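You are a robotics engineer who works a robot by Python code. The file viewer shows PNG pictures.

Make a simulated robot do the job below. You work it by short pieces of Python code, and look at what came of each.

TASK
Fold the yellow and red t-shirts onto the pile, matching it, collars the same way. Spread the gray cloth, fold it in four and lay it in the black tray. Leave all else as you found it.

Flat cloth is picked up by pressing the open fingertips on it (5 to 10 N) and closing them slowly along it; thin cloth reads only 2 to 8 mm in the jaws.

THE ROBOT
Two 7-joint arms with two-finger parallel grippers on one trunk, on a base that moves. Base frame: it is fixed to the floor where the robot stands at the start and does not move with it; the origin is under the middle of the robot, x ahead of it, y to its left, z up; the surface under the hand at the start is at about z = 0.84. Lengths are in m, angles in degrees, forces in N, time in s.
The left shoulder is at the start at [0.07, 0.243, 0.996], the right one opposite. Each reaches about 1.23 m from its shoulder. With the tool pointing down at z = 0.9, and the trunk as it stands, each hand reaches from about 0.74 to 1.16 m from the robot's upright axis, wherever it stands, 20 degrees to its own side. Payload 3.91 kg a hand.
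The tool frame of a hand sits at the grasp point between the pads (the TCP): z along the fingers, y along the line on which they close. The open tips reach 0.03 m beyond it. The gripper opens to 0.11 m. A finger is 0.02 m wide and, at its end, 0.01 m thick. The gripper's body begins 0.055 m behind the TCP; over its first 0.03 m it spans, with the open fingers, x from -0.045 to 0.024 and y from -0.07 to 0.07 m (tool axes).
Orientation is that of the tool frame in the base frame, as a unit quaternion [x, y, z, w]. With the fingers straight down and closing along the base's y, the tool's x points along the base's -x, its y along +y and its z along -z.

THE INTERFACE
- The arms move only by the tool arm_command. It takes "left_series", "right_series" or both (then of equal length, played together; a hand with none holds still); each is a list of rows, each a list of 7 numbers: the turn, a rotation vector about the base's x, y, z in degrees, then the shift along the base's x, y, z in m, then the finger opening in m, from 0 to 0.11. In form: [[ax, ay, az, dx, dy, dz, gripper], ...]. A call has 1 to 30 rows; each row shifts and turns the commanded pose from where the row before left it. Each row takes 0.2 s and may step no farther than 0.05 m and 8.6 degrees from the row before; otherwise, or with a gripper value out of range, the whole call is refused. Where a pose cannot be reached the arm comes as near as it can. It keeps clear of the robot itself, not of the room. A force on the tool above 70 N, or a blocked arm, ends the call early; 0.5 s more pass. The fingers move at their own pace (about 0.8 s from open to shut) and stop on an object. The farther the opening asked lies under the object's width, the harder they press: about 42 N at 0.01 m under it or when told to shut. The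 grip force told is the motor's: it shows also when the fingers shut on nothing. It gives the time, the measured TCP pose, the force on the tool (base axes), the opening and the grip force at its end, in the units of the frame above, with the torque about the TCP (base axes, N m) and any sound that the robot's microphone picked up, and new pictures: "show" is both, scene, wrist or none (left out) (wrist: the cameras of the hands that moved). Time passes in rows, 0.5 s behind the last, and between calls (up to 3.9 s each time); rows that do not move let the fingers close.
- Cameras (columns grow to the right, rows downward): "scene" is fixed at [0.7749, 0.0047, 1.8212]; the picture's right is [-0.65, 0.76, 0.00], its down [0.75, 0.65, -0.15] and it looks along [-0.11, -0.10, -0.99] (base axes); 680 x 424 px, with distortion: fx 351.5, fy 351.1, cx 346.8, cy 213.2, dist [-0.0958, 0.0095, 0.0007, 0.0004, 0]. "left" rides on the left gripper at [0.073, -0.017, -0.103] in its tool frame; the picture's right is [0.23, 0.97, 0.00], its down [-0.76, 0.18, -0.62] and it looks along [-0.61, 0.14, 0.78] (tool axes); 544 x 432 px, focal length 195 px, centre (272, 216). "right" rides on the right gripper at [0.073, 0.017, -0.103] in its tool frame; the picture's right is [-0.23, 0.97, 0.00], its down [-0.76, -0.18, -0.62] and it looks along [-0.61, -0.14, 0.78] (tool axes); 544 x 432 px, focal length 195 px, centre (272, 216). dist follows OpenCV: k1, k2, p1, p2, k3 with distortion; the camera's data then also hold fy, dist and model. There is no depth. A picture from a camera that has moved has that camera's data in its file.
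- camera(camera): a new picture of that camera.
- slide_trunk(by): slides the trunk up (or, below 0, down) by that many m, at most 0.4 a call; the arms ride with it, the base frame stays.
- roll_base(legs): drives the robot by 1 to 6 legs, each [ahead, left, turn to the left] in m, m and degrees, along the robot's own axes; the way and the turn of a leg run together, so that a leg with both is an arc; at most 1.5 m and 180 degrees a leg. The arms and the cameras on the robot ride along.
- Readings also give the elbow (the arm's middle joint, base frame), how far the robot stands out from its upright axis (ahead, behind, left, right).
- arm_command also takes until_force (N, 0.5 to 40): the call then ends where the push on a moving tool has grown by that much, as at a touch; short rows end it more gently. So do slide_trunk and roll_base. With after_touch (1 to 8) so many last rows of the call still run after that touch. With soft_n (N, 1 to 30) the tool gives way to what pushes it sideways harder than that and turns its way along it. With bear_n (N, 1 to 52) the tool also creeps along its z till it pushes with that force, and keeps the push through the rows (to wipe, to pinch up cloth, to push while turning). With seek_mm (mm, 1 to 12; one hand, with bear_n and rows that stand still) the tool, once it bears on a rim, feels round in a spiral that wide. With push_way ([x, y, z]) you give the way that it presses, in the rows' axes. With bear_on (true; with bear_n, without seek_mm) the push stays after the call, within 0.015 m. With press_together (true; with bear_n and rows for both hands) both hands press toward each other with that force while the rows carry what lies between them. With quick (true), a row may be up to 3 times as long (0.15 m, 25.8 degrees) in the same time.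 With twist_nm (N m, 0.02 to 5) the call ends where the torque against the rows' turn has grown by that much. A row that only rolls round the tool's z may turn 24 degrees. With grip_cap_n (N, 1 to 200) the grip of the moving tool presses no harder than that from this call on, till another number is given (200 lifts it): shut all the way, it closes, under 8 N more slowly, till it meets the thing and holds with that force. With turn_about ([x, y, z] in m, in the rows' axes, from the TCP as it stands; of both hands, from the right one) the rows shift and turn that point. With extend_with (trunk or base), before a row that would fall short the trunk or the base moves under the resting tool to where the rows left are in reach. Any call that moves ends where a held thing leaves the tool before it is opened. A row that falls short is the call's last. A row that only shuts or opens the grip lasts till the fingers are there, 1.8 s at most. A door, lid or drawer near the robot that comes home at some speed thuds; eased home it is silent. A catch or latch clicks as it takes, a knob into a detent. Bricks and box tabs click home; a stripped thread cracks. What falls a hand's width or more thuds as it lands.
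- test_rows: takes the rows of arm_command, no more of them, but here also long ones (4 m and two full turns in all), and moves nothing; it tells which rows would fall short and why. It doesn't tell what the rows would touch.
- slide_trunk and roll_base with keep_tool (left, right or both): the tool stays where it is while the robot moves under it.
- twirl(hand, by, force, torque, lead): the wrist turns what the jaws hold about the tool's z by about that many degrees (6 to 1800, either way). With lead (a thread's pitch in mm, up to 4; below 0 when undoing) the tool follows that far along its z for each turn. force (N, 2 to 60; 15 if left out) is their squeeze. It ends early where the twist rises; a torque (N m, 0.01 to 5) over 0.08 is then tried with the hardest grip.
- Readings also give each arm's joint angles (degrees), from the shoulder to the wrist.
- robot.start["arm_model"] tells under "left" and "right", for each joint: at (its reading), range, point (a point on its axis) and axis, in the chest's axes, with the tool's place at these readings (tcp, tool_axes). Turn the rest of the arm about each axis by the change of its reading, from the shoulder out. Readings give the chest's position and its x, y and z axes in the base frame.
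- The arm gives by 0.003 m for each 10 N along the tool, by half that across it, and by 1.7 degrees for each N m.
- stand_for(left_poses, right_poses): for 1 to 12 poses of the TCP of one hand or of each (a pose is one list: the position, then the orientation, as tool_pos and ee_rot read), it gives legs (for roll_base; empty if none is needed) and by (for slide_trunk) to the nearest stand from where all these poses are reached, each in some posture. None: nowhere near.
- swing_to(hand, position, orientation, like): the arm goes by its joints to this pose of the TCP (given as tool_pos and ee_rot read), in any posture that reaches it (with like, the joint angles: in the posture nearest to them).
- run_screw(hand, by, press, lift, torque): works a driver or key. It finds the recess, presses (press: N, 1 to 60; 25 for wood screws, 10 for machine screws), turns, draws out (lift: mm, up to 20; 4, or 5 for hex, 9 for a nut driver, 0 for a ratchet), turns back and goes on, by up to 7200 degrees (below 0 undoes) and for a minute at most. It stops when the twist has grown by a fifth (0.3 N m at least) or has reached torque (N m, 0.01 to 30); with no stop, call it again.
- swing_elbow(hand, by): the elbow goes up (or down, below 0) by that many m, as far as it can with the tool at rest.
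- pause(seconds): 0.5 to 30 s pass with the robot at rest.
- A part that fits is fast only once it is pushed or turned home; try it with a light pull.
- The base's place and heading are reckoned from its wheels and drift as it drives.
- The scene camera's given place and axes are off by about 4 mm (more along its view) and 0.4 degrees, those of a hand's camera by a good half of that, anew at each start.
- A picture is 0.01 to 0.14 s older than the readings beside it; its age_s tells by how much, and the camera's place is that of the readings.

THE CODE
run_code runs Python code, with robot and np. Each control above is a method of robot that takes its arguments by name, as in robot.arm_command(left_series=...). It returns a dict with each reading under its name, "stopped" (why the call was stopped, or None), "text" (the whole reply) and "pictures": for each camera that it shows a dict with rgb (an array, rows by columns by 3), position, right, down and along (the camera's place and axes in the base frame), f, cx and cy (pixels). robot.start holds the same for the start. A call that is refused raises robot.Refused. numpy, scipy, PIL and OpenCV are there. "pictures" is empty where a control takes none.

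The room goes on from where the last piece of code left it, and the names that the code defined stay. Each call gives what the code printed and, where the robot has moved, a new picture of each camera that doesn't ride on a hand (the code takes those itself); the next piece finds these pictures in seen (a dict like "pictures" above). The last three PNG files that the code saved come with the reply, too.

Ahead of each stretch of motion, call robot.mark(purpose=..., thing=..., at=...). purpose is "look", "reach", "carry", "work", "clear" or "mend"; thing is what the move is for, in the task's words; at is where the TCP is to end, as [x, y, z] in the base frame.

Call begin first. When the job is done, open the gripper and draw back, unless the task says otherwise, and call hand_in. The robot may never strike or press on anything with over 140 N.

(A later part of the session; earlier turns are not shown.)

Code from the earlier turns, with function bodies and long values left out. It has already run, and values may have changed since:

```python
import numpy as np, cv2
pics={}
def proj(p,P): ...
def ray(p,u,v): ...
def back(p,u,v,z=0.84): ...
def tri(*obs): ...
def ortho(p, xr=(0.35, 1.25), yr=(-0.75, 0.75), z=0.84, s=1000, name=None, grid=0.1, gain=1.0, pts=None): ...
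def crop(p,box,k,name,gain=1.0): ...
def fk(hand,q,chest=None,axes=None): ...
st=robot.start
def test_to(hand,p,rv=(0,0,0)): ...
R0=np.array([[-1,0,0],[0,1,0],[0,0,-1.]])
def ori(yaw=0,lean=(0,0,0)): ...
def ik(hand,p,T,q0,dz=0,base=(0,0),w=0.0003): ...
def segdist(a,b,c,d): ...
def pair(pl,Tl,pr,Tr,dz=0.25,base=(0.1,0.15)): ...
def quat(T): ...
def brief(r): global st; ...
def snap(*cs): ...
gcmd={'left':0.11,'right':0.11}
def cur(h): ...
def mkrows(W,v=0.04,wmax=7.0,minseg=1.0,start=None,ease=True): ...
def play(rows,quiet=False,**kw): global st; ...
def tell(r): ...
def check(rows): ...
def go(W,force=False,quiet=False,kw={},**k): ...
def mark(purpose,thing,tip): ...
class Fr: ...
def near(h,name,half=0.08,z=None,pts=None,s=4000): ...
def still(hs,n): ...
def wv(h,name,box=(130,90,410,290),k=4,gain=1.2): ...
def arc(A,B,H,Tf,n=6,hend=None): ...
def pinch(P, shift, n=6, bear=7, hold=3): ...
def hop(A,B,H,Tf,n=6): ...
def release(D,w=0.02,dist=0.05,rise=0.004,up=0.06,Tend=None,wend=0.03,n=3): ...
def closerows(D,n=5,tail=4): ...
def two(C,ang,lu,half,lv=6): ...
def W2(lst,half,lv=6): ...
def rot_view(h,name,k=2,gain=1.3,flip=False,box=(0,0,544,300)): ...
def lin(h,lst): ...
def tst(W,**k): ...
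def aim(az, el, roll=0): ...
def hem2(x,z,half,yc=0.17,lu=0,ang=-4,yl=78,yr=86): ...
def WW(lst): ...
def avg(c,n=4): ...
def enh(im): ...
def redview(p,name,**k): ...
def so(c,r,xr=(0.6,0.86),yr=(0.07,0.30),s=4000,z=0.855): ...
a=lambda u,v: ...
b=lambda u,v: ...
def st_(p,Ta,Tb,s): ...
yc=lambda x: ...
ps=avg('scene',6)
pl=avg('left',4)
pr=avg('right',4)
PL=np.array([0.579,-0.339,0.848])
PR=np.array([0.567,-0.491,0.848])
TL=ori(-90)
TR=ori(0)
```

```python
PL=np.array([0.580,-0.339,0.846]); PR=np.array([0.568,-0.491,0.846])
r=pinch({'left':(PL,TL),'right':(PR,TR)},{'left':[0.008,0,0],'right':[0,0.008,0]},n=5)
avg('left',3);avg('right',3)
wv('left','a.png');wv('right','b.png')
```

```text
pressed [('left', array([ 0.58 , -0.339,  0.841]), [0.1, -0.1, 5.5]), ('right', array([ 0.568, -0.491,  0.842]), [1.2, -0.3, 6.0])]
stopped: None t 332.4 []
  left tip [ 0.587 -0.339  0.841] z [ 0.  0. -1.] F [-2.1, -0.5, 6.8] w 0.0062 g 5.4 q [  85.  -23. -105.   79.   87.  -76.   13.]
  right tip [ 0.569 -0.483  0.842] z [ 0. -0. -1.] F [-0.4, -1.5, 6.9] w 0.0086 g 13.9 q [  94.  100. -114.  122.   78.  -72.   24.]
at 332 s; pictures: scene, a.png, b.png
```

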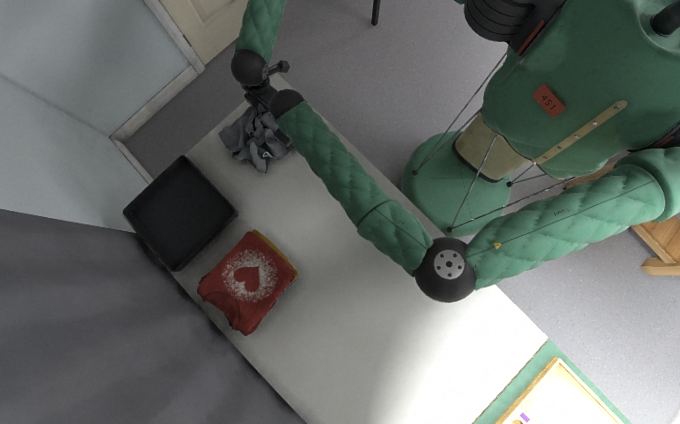

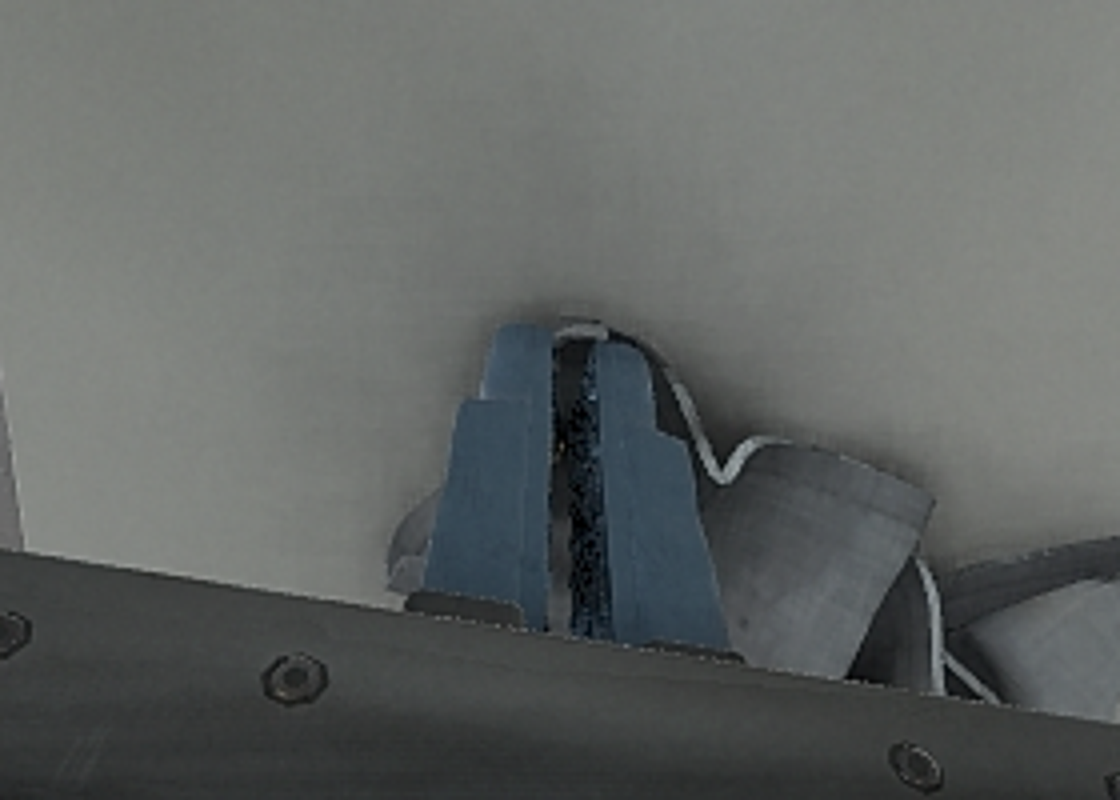

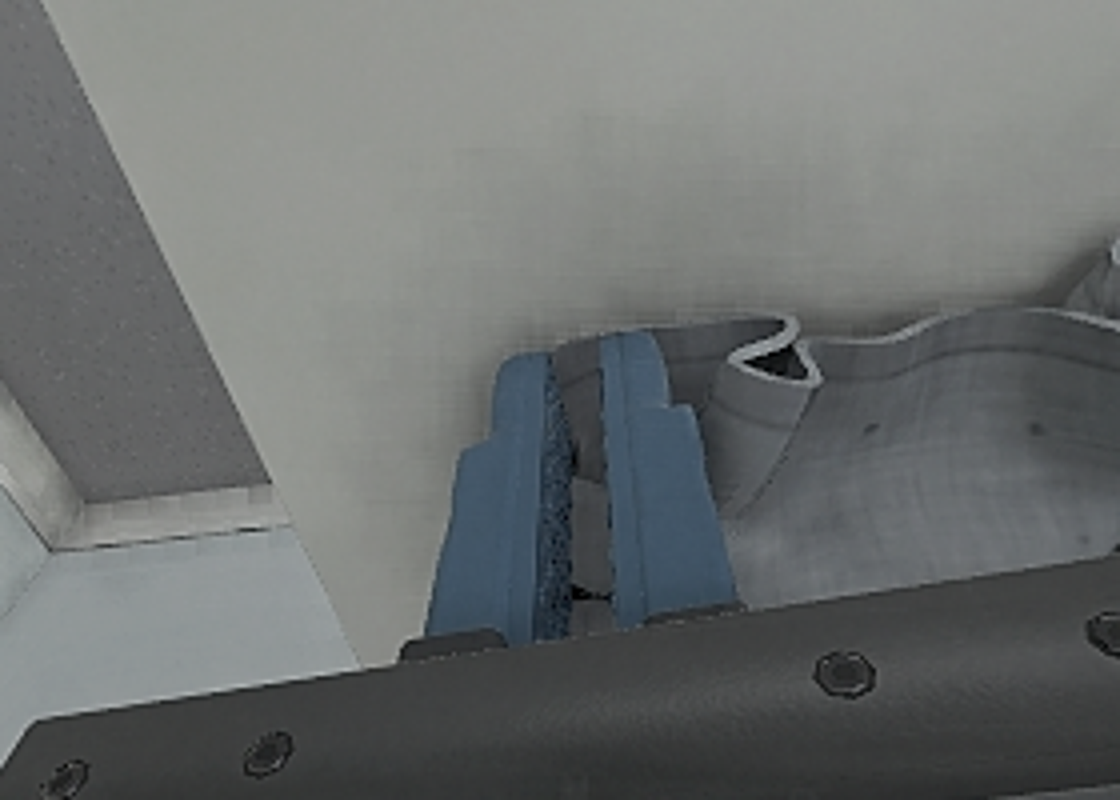

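```python
r=robot.camera(camera='left'); print(r['text'][:900])
avg('left',4);avg('right',4)
wv('left','a.png',box=(230,140,340,250),k=8,gain=1.5);wv('right','b.png',box=(220,140,330,250),k=8,gain=1.3)
```

```text
taken
at 332 s; pictures: a.png, b.png
```

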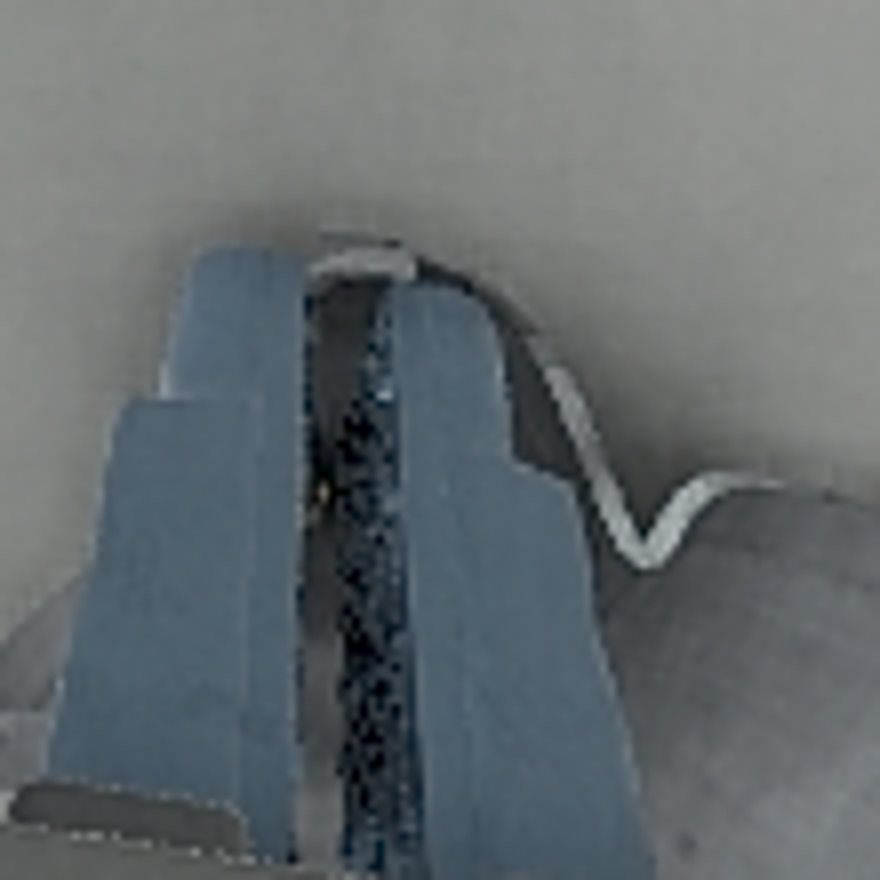

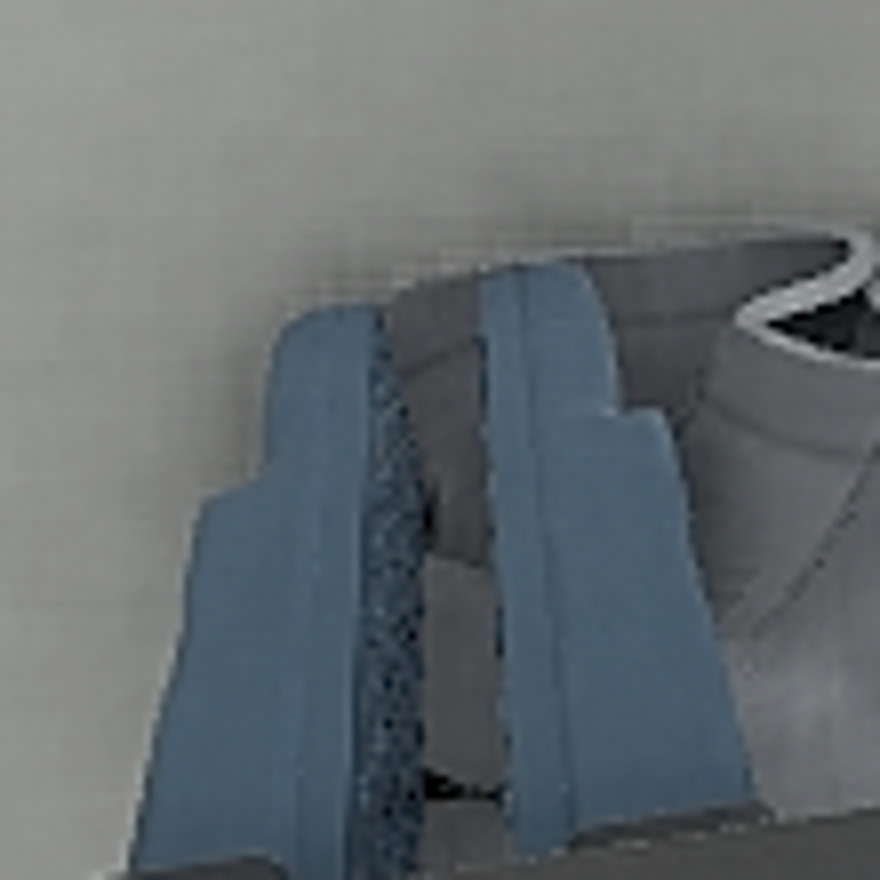

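```python
st=robot.pause(seconds=0.6); tell(st)
avg('left',4);avg('right',4)
wv('left','a.png',box=(230,140,340,250),k=6,gain=1.5);wv('right','b.png',box=(220,140,330,250),k=6,gain=1.3)
```

```text
stopped: None t 333.0 []
  left tip [ 0.587 -0.339  0.841] z [ 0.  0. -1.] F [-2.3, -0.6, 6.8] w 0.0062 g 5.4 q [  85.  -23. -105.   79.   87.  -76.   13.]
  right tip [ 0.569 -0.483  0.842] z [ 0. -0. -1.] F [-0.5, -1.6, 7.0] w 0.0086 g 14.2 q [  94.  100. -114.  122.   78.  -72.   24.]
at 333 s; pictures: scene, a.png, b.png
```

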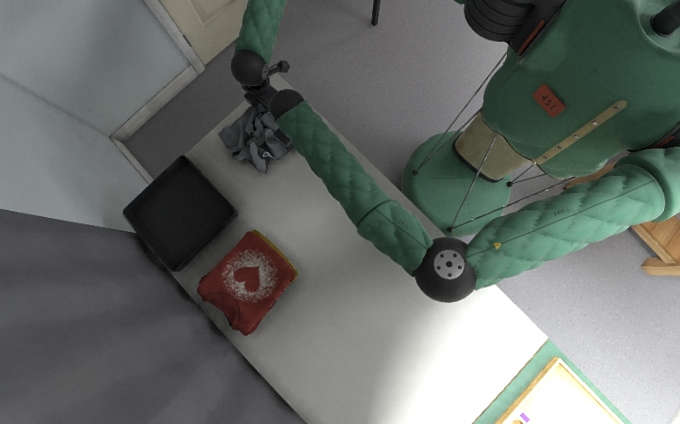

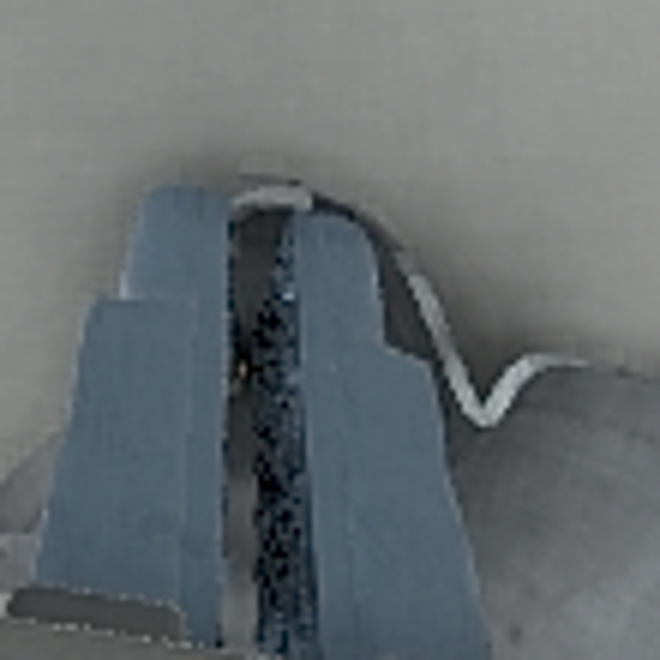

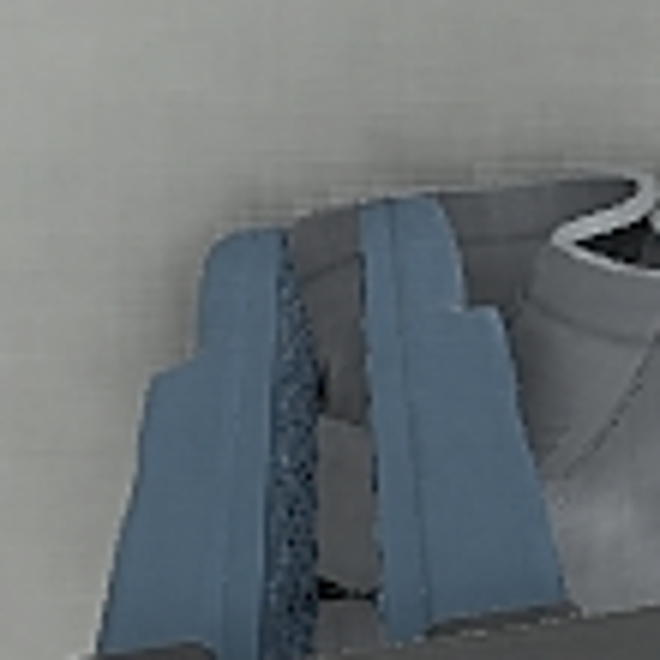

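```python
print(gcmd)
r=play(still(['left','right'],2),grip_cap_n=200)
print(r['text'])
avg('left',4);avg('right',4)
wv('left','a.png',box=(230,140,340,250),k=6,gain=1.5);wv('right','b.png',box=(220,140,330,250),k=6,gain=1.3)
```

```text
{'left': 0.0, 'right': 0.0}
stopped: None t 333.5 []
  left tip [ 0.587 -0.339  0.841] z [ 0.  0. -1.] F [-2.0, -0.5, 6.9] w 0.0062 g 5.5 q [  85.  -23. -105.   79.   87.  -76.   13.]
  right tip [ 0.569 -0.483  0.842] z [ 0. -0. -1.] F [-0.3, -1.7, 7.1] w 0.0086 g 14.3 q [  94.  100. -114.  122.   78.  -72.   24.]
clock: 333.5
left_tool_pos: [0.5869, -0.3392, 0.8711]
left_ee_rot: [0.706, 0.708, 0.001, 0.001]
left_ft_force: [-2.0, -0.5, 6.9]
left_mean force: [-2.15, -0.54, 6.88]
left_ft_torque: [0.01, -0.09, 0.01]
left_gripper_width: 0.0062
left_grip_force: 5.5
left_joint angles: [84.6, -22.8, -105.3, 79.1, 87.0, -75.8, 13.2]
left_elbow: [0.653, 0.149, 1.189]
right_tool_pos: [0.5685, -0.4829, 0.8717]
right_ee_rot: [0.0, 1.0, -0.001, 0.002]
right_ft_force: [-0.3, -1.7, 7.1]
right_mean force: [-0.35, -1.62, 7.07]
right_ft_torque: [0.02, -0.03, -0.01]
right_gripper_width: 0.0086
right_grip_force: 14.3
right_joint angles: [93.5, 99.7, -114.3, 121.5, 77.5, -72.3, 23.8]
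right_elbow: [0.113, -0.6321, 1.226]
left joints allow a turn about the tool's z of: [180.0, -160.0]
right joints allow a turn about the tool's z of: [150.0, -190.0]
trunk travel left (down, up): [-0.691, 0.249]
robot x, y, heading: [0.1006, 0.1513, -0.3]
stands out: [0.63, 0.27, 0.32, 0.87]
chest position: [0.1081, 0.1408, 1.244]
chest axes: [[1.0, -0.002, -0.0055], [0.002, 1.0, 0.007], [0.0055, -0.007, 1.0]]
at 334 s; pictures: scene, a.png, b.png
```

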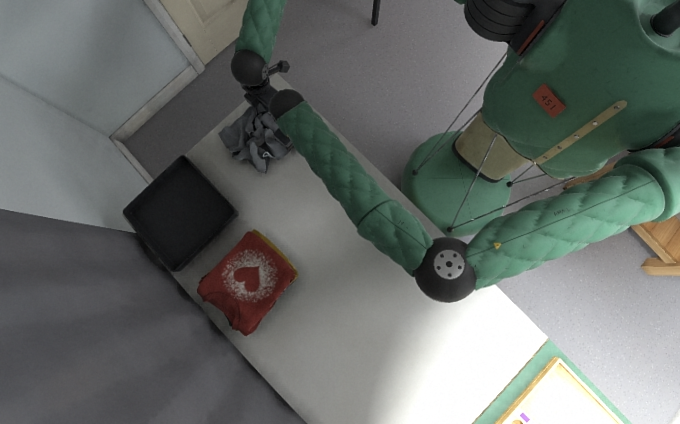

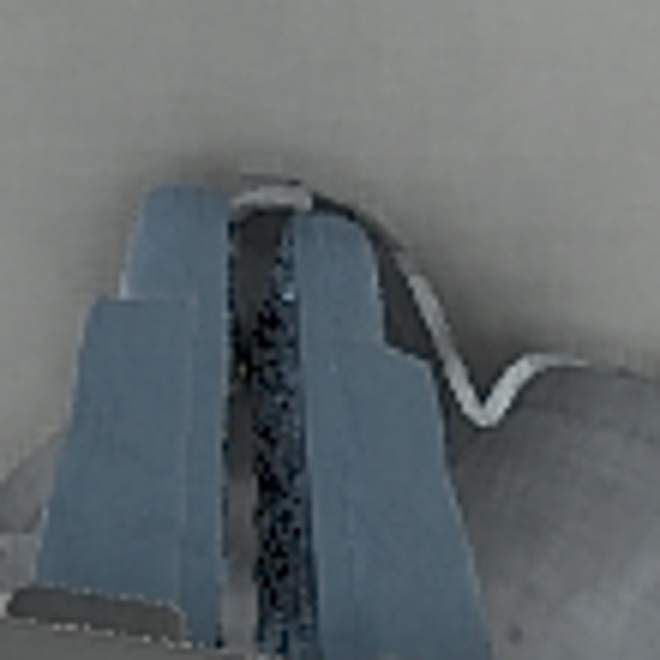

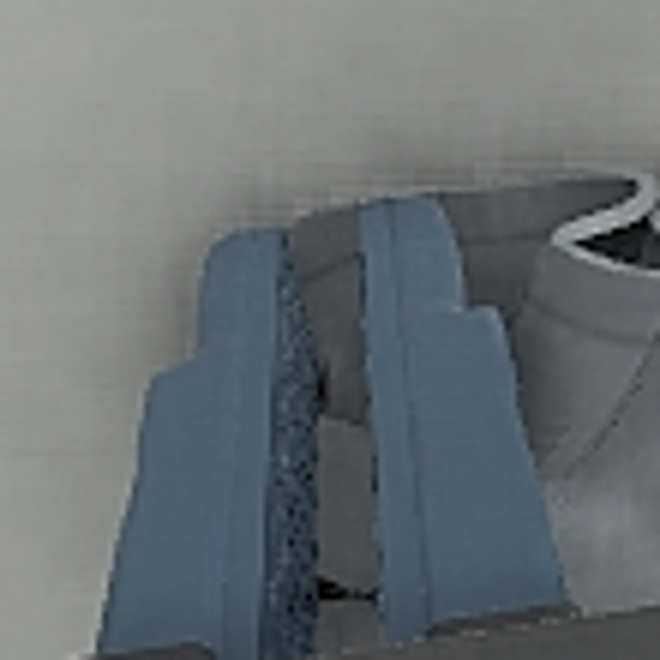

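```python
mark('work','gray cloth',[0.64,-0.50,1.2])
r=go({'left':[([0.595,-0.333,0.895],None,None)],'right':[([0.585,-0.493,0.895],None,None)]},v=0.025)
avg('left',3);avg('right',3)
wv('left','a.png',box=(180,110,400,290),k=4,gain=1.4);wv('right','b.png',box=(180,110,400,290),k=4,gain=1.3)
```

```text
stopped: None t 335.0 []
  left tip [ 0.596 -0.333  0.892] z [ 0.  0. -1.] F [-0.9, -0.1, -0.4] w 0.0023 g 42.1 q [  88.  -21. -102.   81.   89.  -78.   13.]
  right tip [ 0.585 -0.493  0.893] z [ 0.  0. -1.] F [-0.2, -0.1, -0.3] w 0.002 g 42.3 q [  95.  100. -109.  121.   81.  -78.   22.]
at 336 s; pictures: scene, a.png, b.png
```

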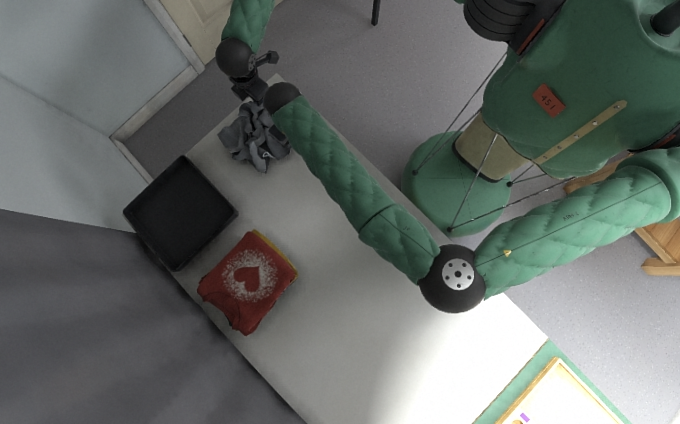

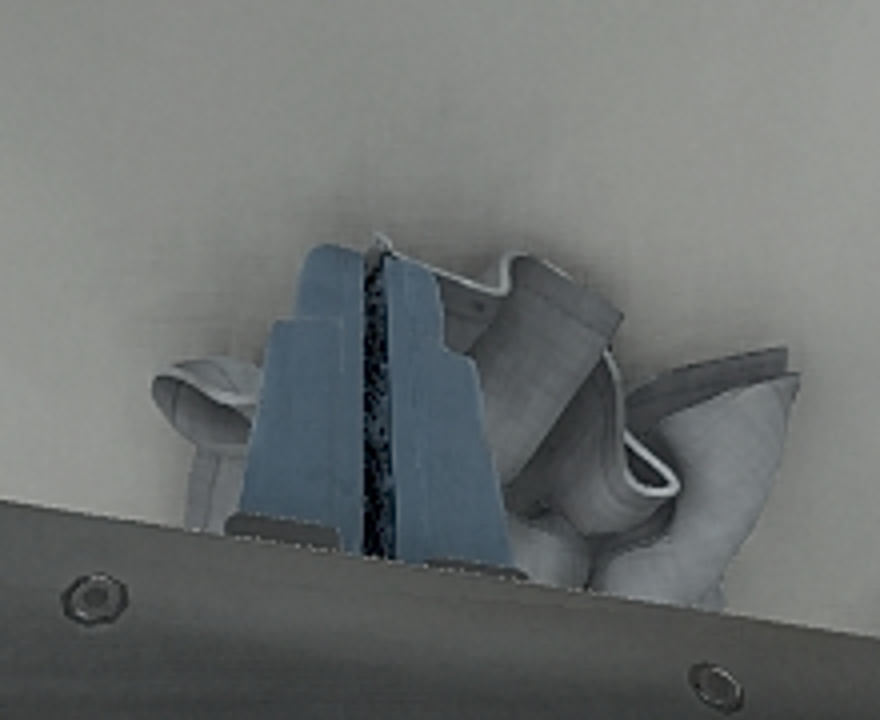

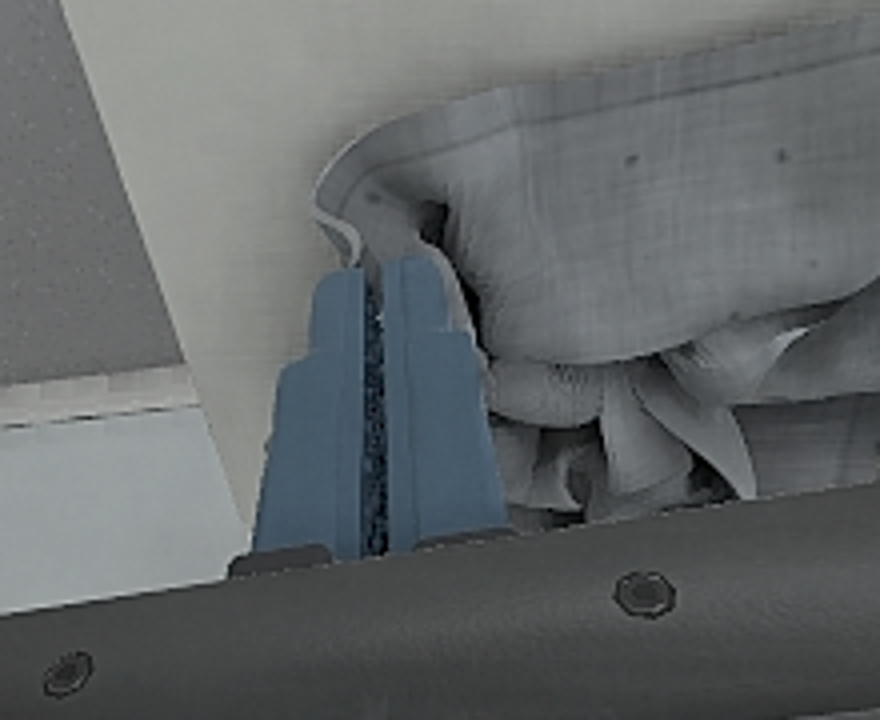

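```python
def SP(x,y,z,sep,lu=0,lv=10):
    F=Fr((0,0),0)
    return (np.array([x,y+sep/2,z]),F.T(-90,lu=lu,lv=lv),None),(np.array([x,y-sep/2,z]),F.T(0,lu=lu,lv=-lv),None)
def WS(l):
    a=[SP(*q) for q in l]; return {'left':[x[0] for x in a],'right':[x[1] for x in a]}
W=WS([(0.63,-0.39,1.05,0.21,0,5),(0.66,-0.27,1.19,0.24,0,10),(0.72,0.06,1.21,0.24,0,10),(0.93,0.19,1.21,0.24,-8,10)])
rows=mkrows(W,v=0.042); print(len(rows['left_series']),check(rows))
```

```text
25 True
at 336 s; pictures: scene
```

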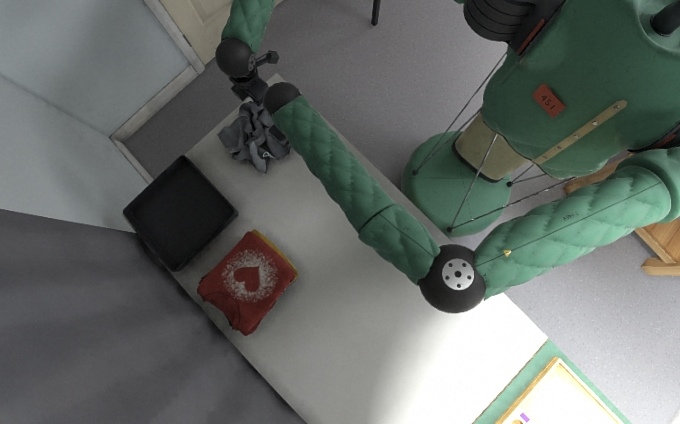

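```python
mark('work','gray cloth',[0.93,0.07,1.21])
r=play(rows)
avg('left',3);avg('right',3)
wv('left','a.png',box=(100,40,460,330),k=3,gain=1.2);wv('right','b.png',box=(150,0,544,330),k=3,gain=1.2)
```

```text
stopped: None t 341.7 []
  left tip [0.931 0.309 1.21 ] z [ 0.13 -0.17 -0.98] F [-0.6, -0.2, -0.2] w 0.0023 g 42.2 q [ 97.  43. -79.  98.  96. -92. -34.]
  right tip [0.931 0.07  1.209] z [ 0.14  0.17 -0.98] F [0.1, 0.0, -0.6] w 0.0016 g 42.6 q [107.  36. -94.  96. 102. -82.  60.]
at 342 s; pictures: scene, a.png, b.png
```

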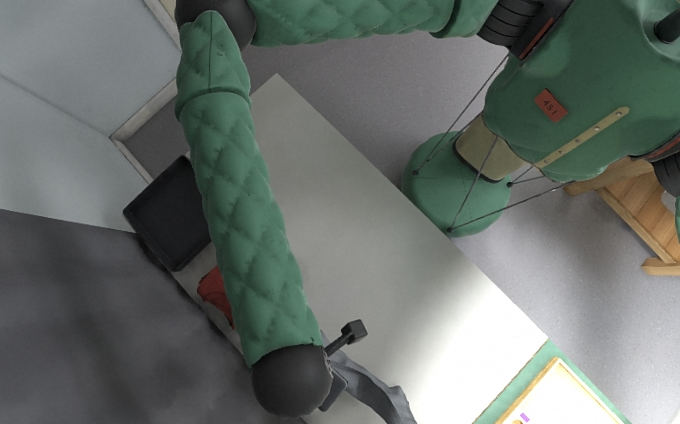

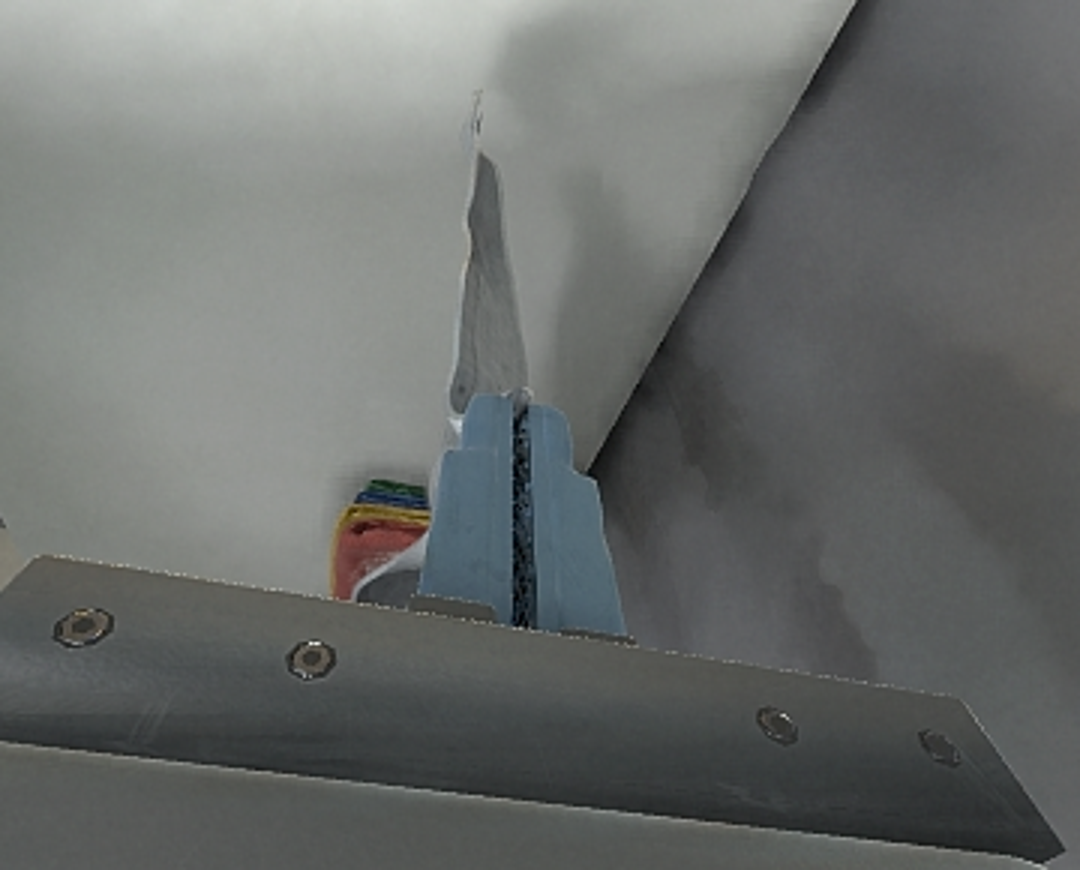

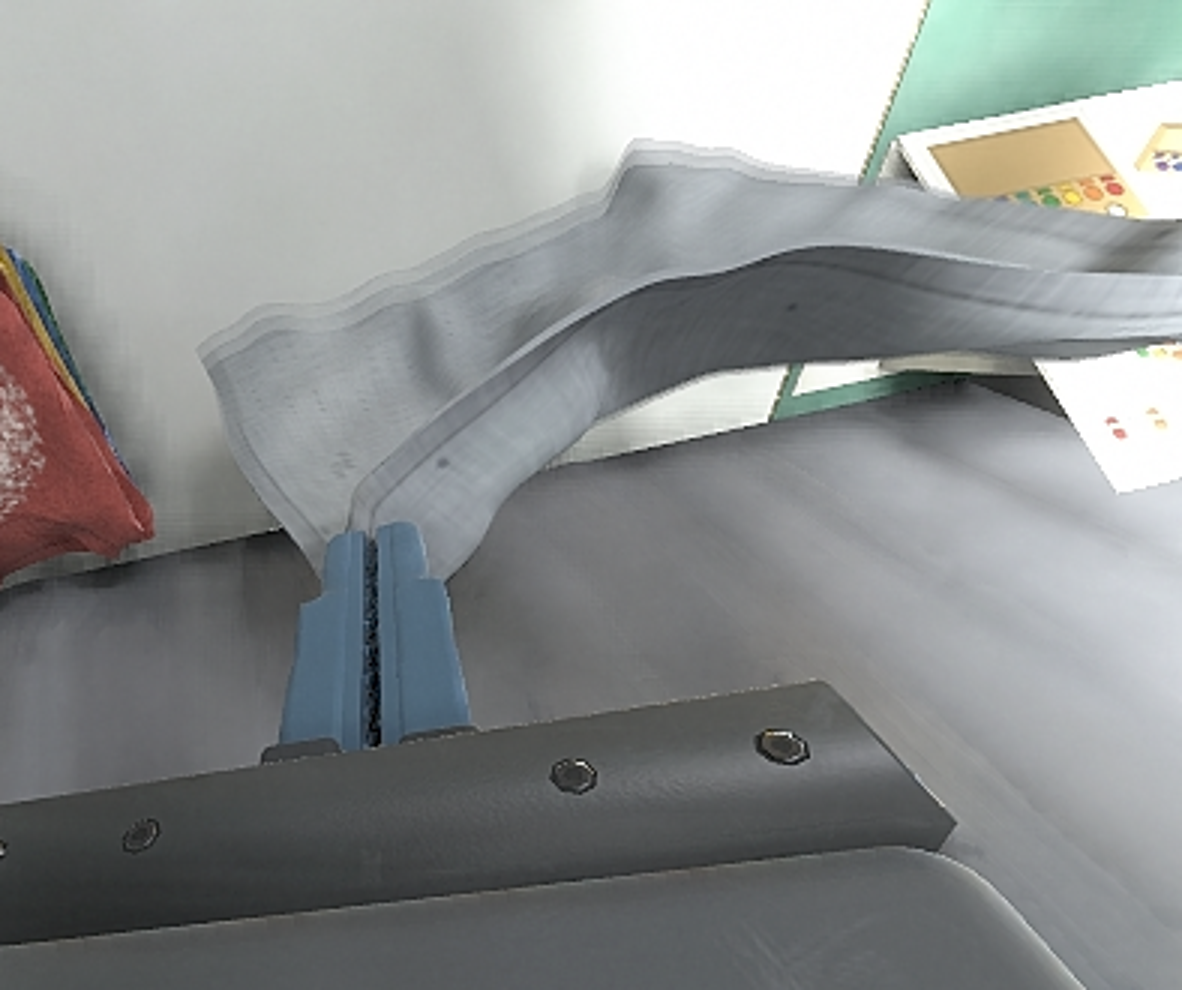

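```python
avg('left',3);avg('right',3);avg('scene',3)
wv('left','a.png',box=(180,40,360,270),k=4,gain=1.0);wv('right','b.png',box=(184,0,544,230),k=3,gain=0.9)
crop(pics['scene'],(300,300,460,424),6,'c.png',1.1)
for h in ['left','right']: print(pics[h]['position'])
```

```text
[0.898 0.404 1.325]
[0.84  0.065 1.331]
at 345 s; pictures: a.png, b.png, c.png
```

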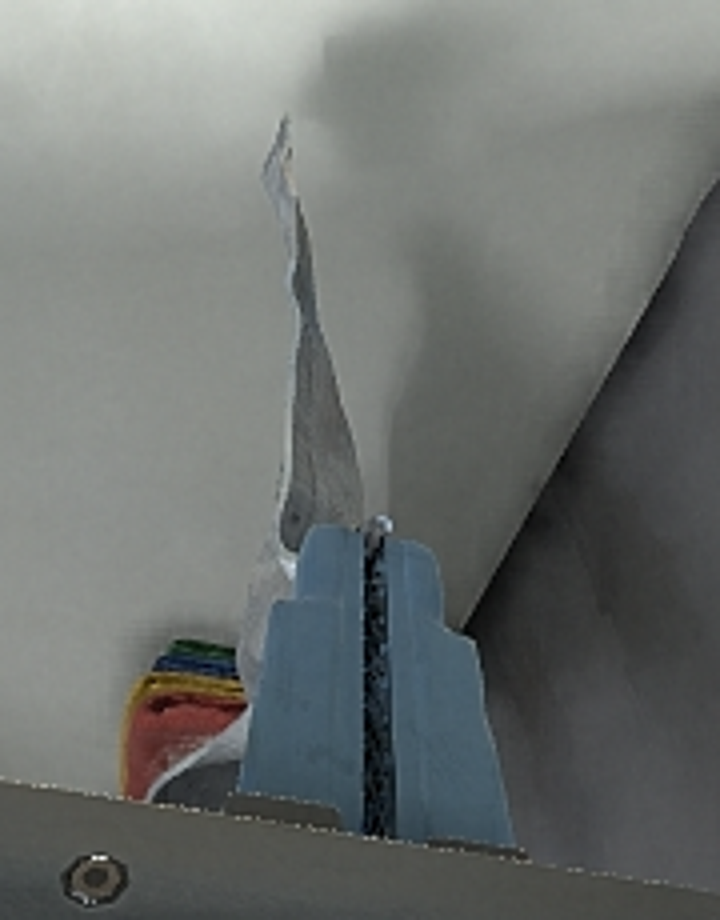

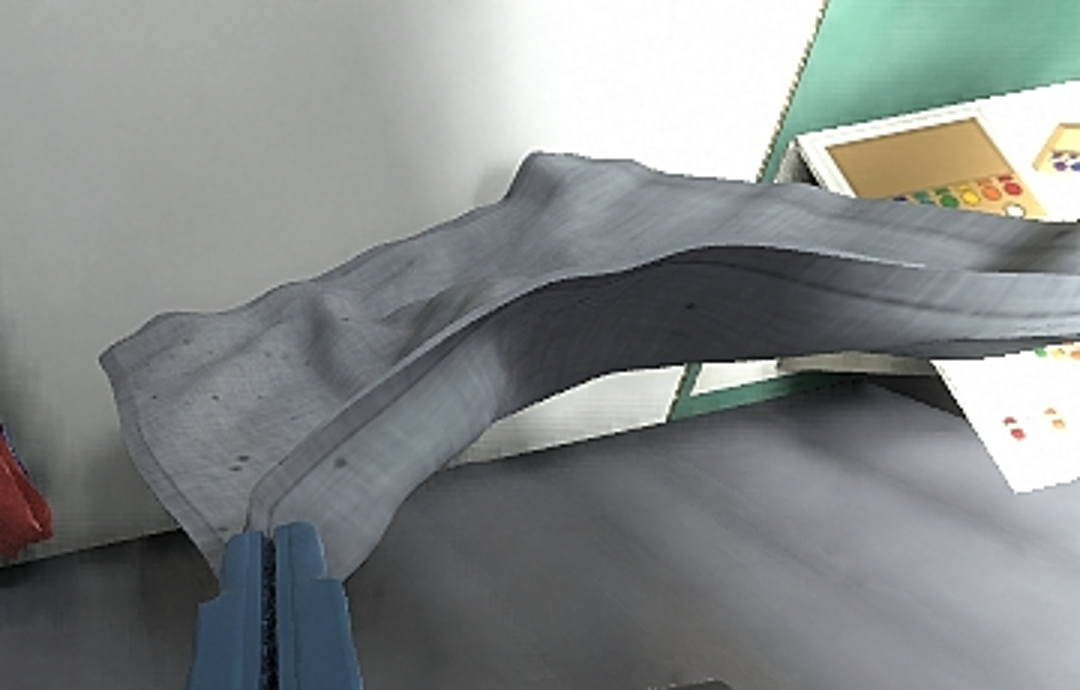

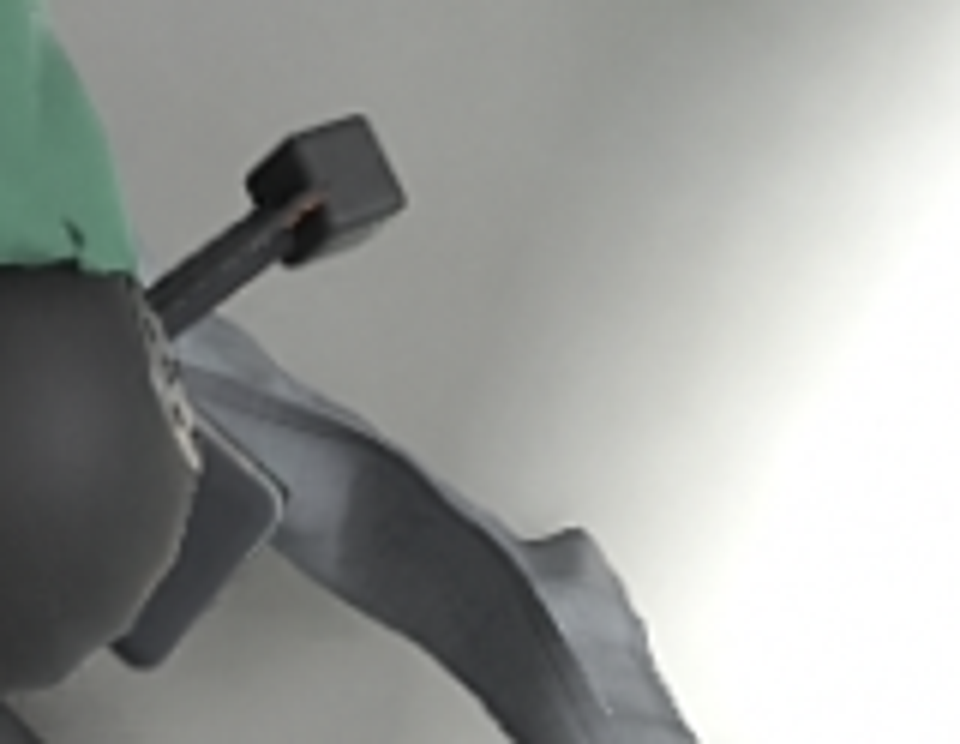

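```python
X,e=tri((pics['right'],362.3,51),(pics['left'],251.5,68.8),(pics['scene'],397,388)); print(X,e)
X2,e=tri((pics['right'],362.3,51),(pics['left'],251.5,68.8)); print(X2,e)
for z in (0.85,0.87,0.89,0.91): print(z,back(pics['right'],217.3,119.3,z),back(pics['right'],362.3,51,z))
# top edge, middle: scene (300+400/6,300+452/6), right cam candidates
for uv in [(184+540/3,288/3),(184+620/3,268/3),(184+700/3,248/3)]:
    best=None
    for s in [(340,425),(370,437),(400,455),(430,483),(460,510),(490,540),(520,575),(550,630)]:
        X,e=tri((pics['right'],*uv),(pics['scene'],300+s[0]/6,300+s[1]/6)); er=np.abs(e).sum()
        if best is None or er<best[0]: best=(er,X,s)
    print(best)
```

```text
[0.926 0.307 0.9  ] [array([-1.4, -0.1]), array([1. , 1.2]), array([1.5, 0.5])]
[0.925 0.308 0.902] [array([ 0.2, -0.9]), array([0.7, 0.3])]
0.85 [0.981 0.005 0.85 ] [0.936 0.338 0.85 ]
0.87 [0.975 0.008 0.87 ] [0.932 0.326 0.87 ]
0.89 [0.969 0.01  0.89 ] [0.928 0.315 0.89 ]
0.91 [0.963 0.013 0.91 ] [0.924 0.304 0.91 ]
(np.float64(0.2), array([0.901, 0.159, 1.173]), (400, 455))
(np.float64(1.5), array([0.902, 0.184, 1.17 ]), (460, 510))
(np.float64(0.30000000000000004), array([0.92 , 0.241, 1.13 ]), (550, 630))
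at 345 s; pictures: none, as the robot has not moved
```

```python
mark('work','gray cloth',[0.99,0.05,1.175])
r=go(WS([(0.99,0.19,1.175,0.276,-8,15)]),v=0.018)
st=robot.pause(seconds=1.0); tell(st)
avg('left',3);avg('right',3)
wv('left','a.png',box=(180,20,360,270),k=3,gain=1.0);wv('right','b.png',box=(184,0,544,230),k=3,gain=0.9)
```

```text
stopped: None t 346.1 []
  left tip [0.99  0.328 1.174] z [ 0.14 -0.26 -0.96] F [-0.6, -1.7, -0.7] w 0.0023 g 42.3 q [ 93.  42. -78.  90.  96. -86. -41.]
  right tip [0.99  0.052 1.175] z [ 0.14  0.26 -0.96] F [-0.3, 2.1, 0.1] w 0.0016 g 42.0 q [102.  36. -92.  90. 102. -78.  53.]
stopped: None t 347.2 []
  left tip [0.99  0.328 1.175] z [ 0.14 -0.26 -0.96] F [-0.7, -1.7, -0.6] w 0.0023 g 41.6 q [ 93.  42. -78.  90.  96. -86. -41.]
  right tip [0.99  0.052 1.175] z [ 0.14  0.26 -0.96] F [-0.3, 2.2, 0.2] w 0.0016 g 41.3 q [102.  36. -92.  90. 102. -78.  53.]
at 348 s; pictures: scene, a.png, b.png
```

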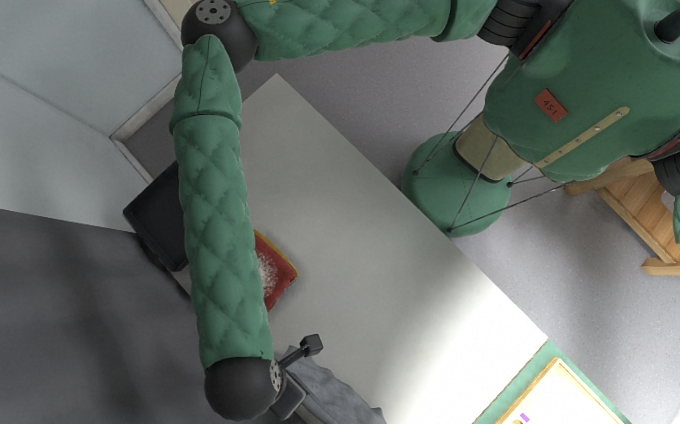

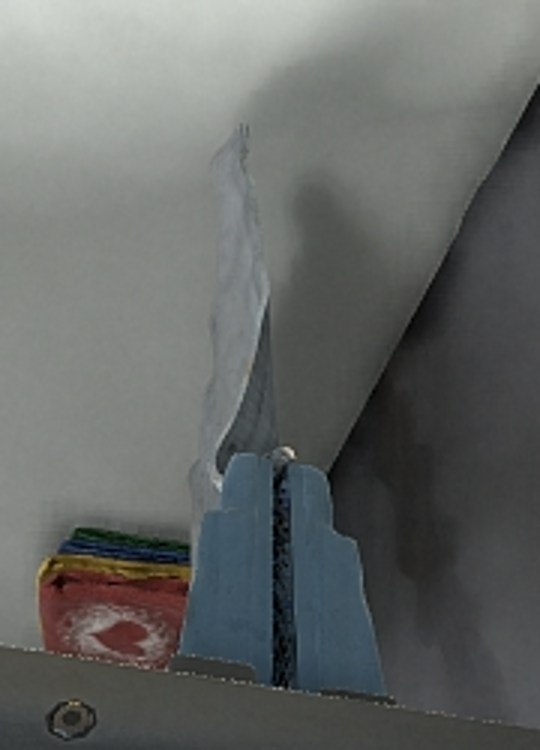

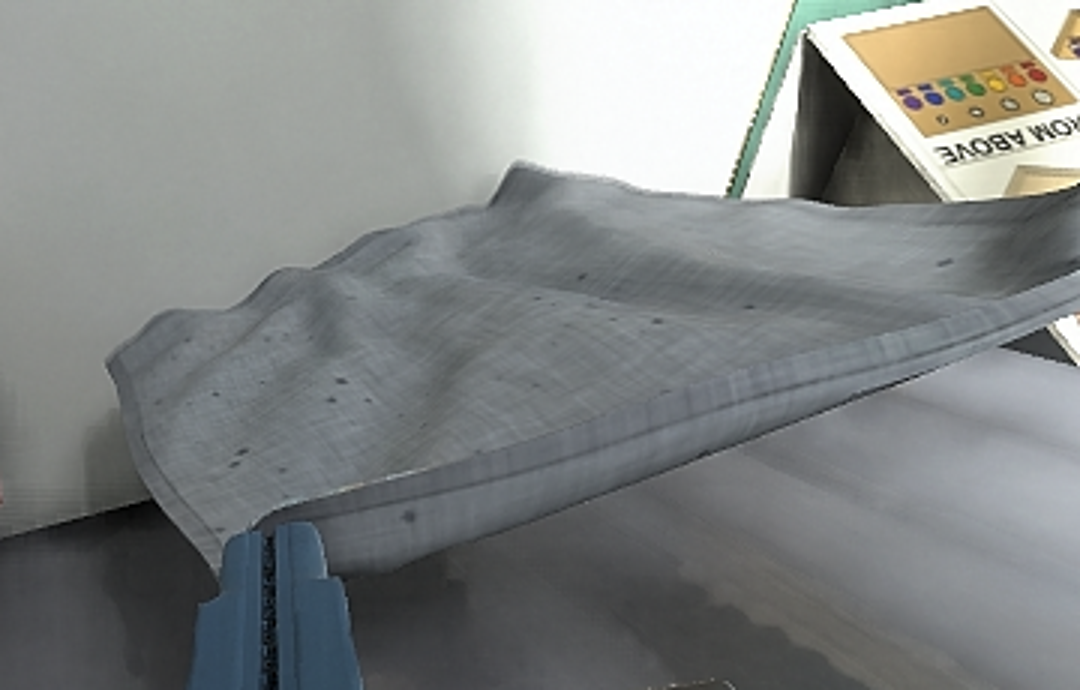

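```python
F0=Fr((0,0),0)
def LP(x,z,luL,lvL,luR,lvR,sep=0.275,y=0.19):
    return (np.array([x,y+sep/2,z]),F0.T(-90,lu=luL,lv=lvL),None),(np.array([x,y-sep/2,z]),F0.T(0,lu=luR,lv=-lvR),None)
l=[LP(0.94,1.138,-10,15,-8,15),LP(0.80,1.005,-20,12,-8,18),LP(0.675,0.885,-28,6,-6,22),LP(0.63,0.851,-30,3,-4,25)]
W={'left':[a[0] for a in l],'right':[a[1] for a in l]}
mark('work','gray cloth',l[-1][1][0])
r=go(W,v=0.028)
avg('left',3);avg('right',3);avg('scene',3)
ortho(pics['scene'],xr=(0.5,1.1),yr=(-0.15,0.55),z=0.842,s=1500,name='a.png',grid=0.05,gain=1.0)
wv('left','b.png',box=(100,60,544,330),k=2,gain=1.0);wv('right','c.png',box=(100,60,544,330),k=2,gain=1.0)
```

```text
stopped: None t 352.9 []
  left tip [0.63  0.328 0.852] z [ 0.5  -0.05 -0.86] F [-0.7, -0.5, -0.1] w 0.0023 g 42.5 q [ 67.  58. -98. 144.  29. -81.   2.]
  right tip [0.63  0.052 0.851] z [ 0.07  0.42 -0.91] F [-0.1, 1.1, -0.1] w 0.0016 g 41.8 q [  80.   55. -106.  134.   68.  -52.   82.]
at 353 s; pictures: scene, a.png, b.png, c.png
```

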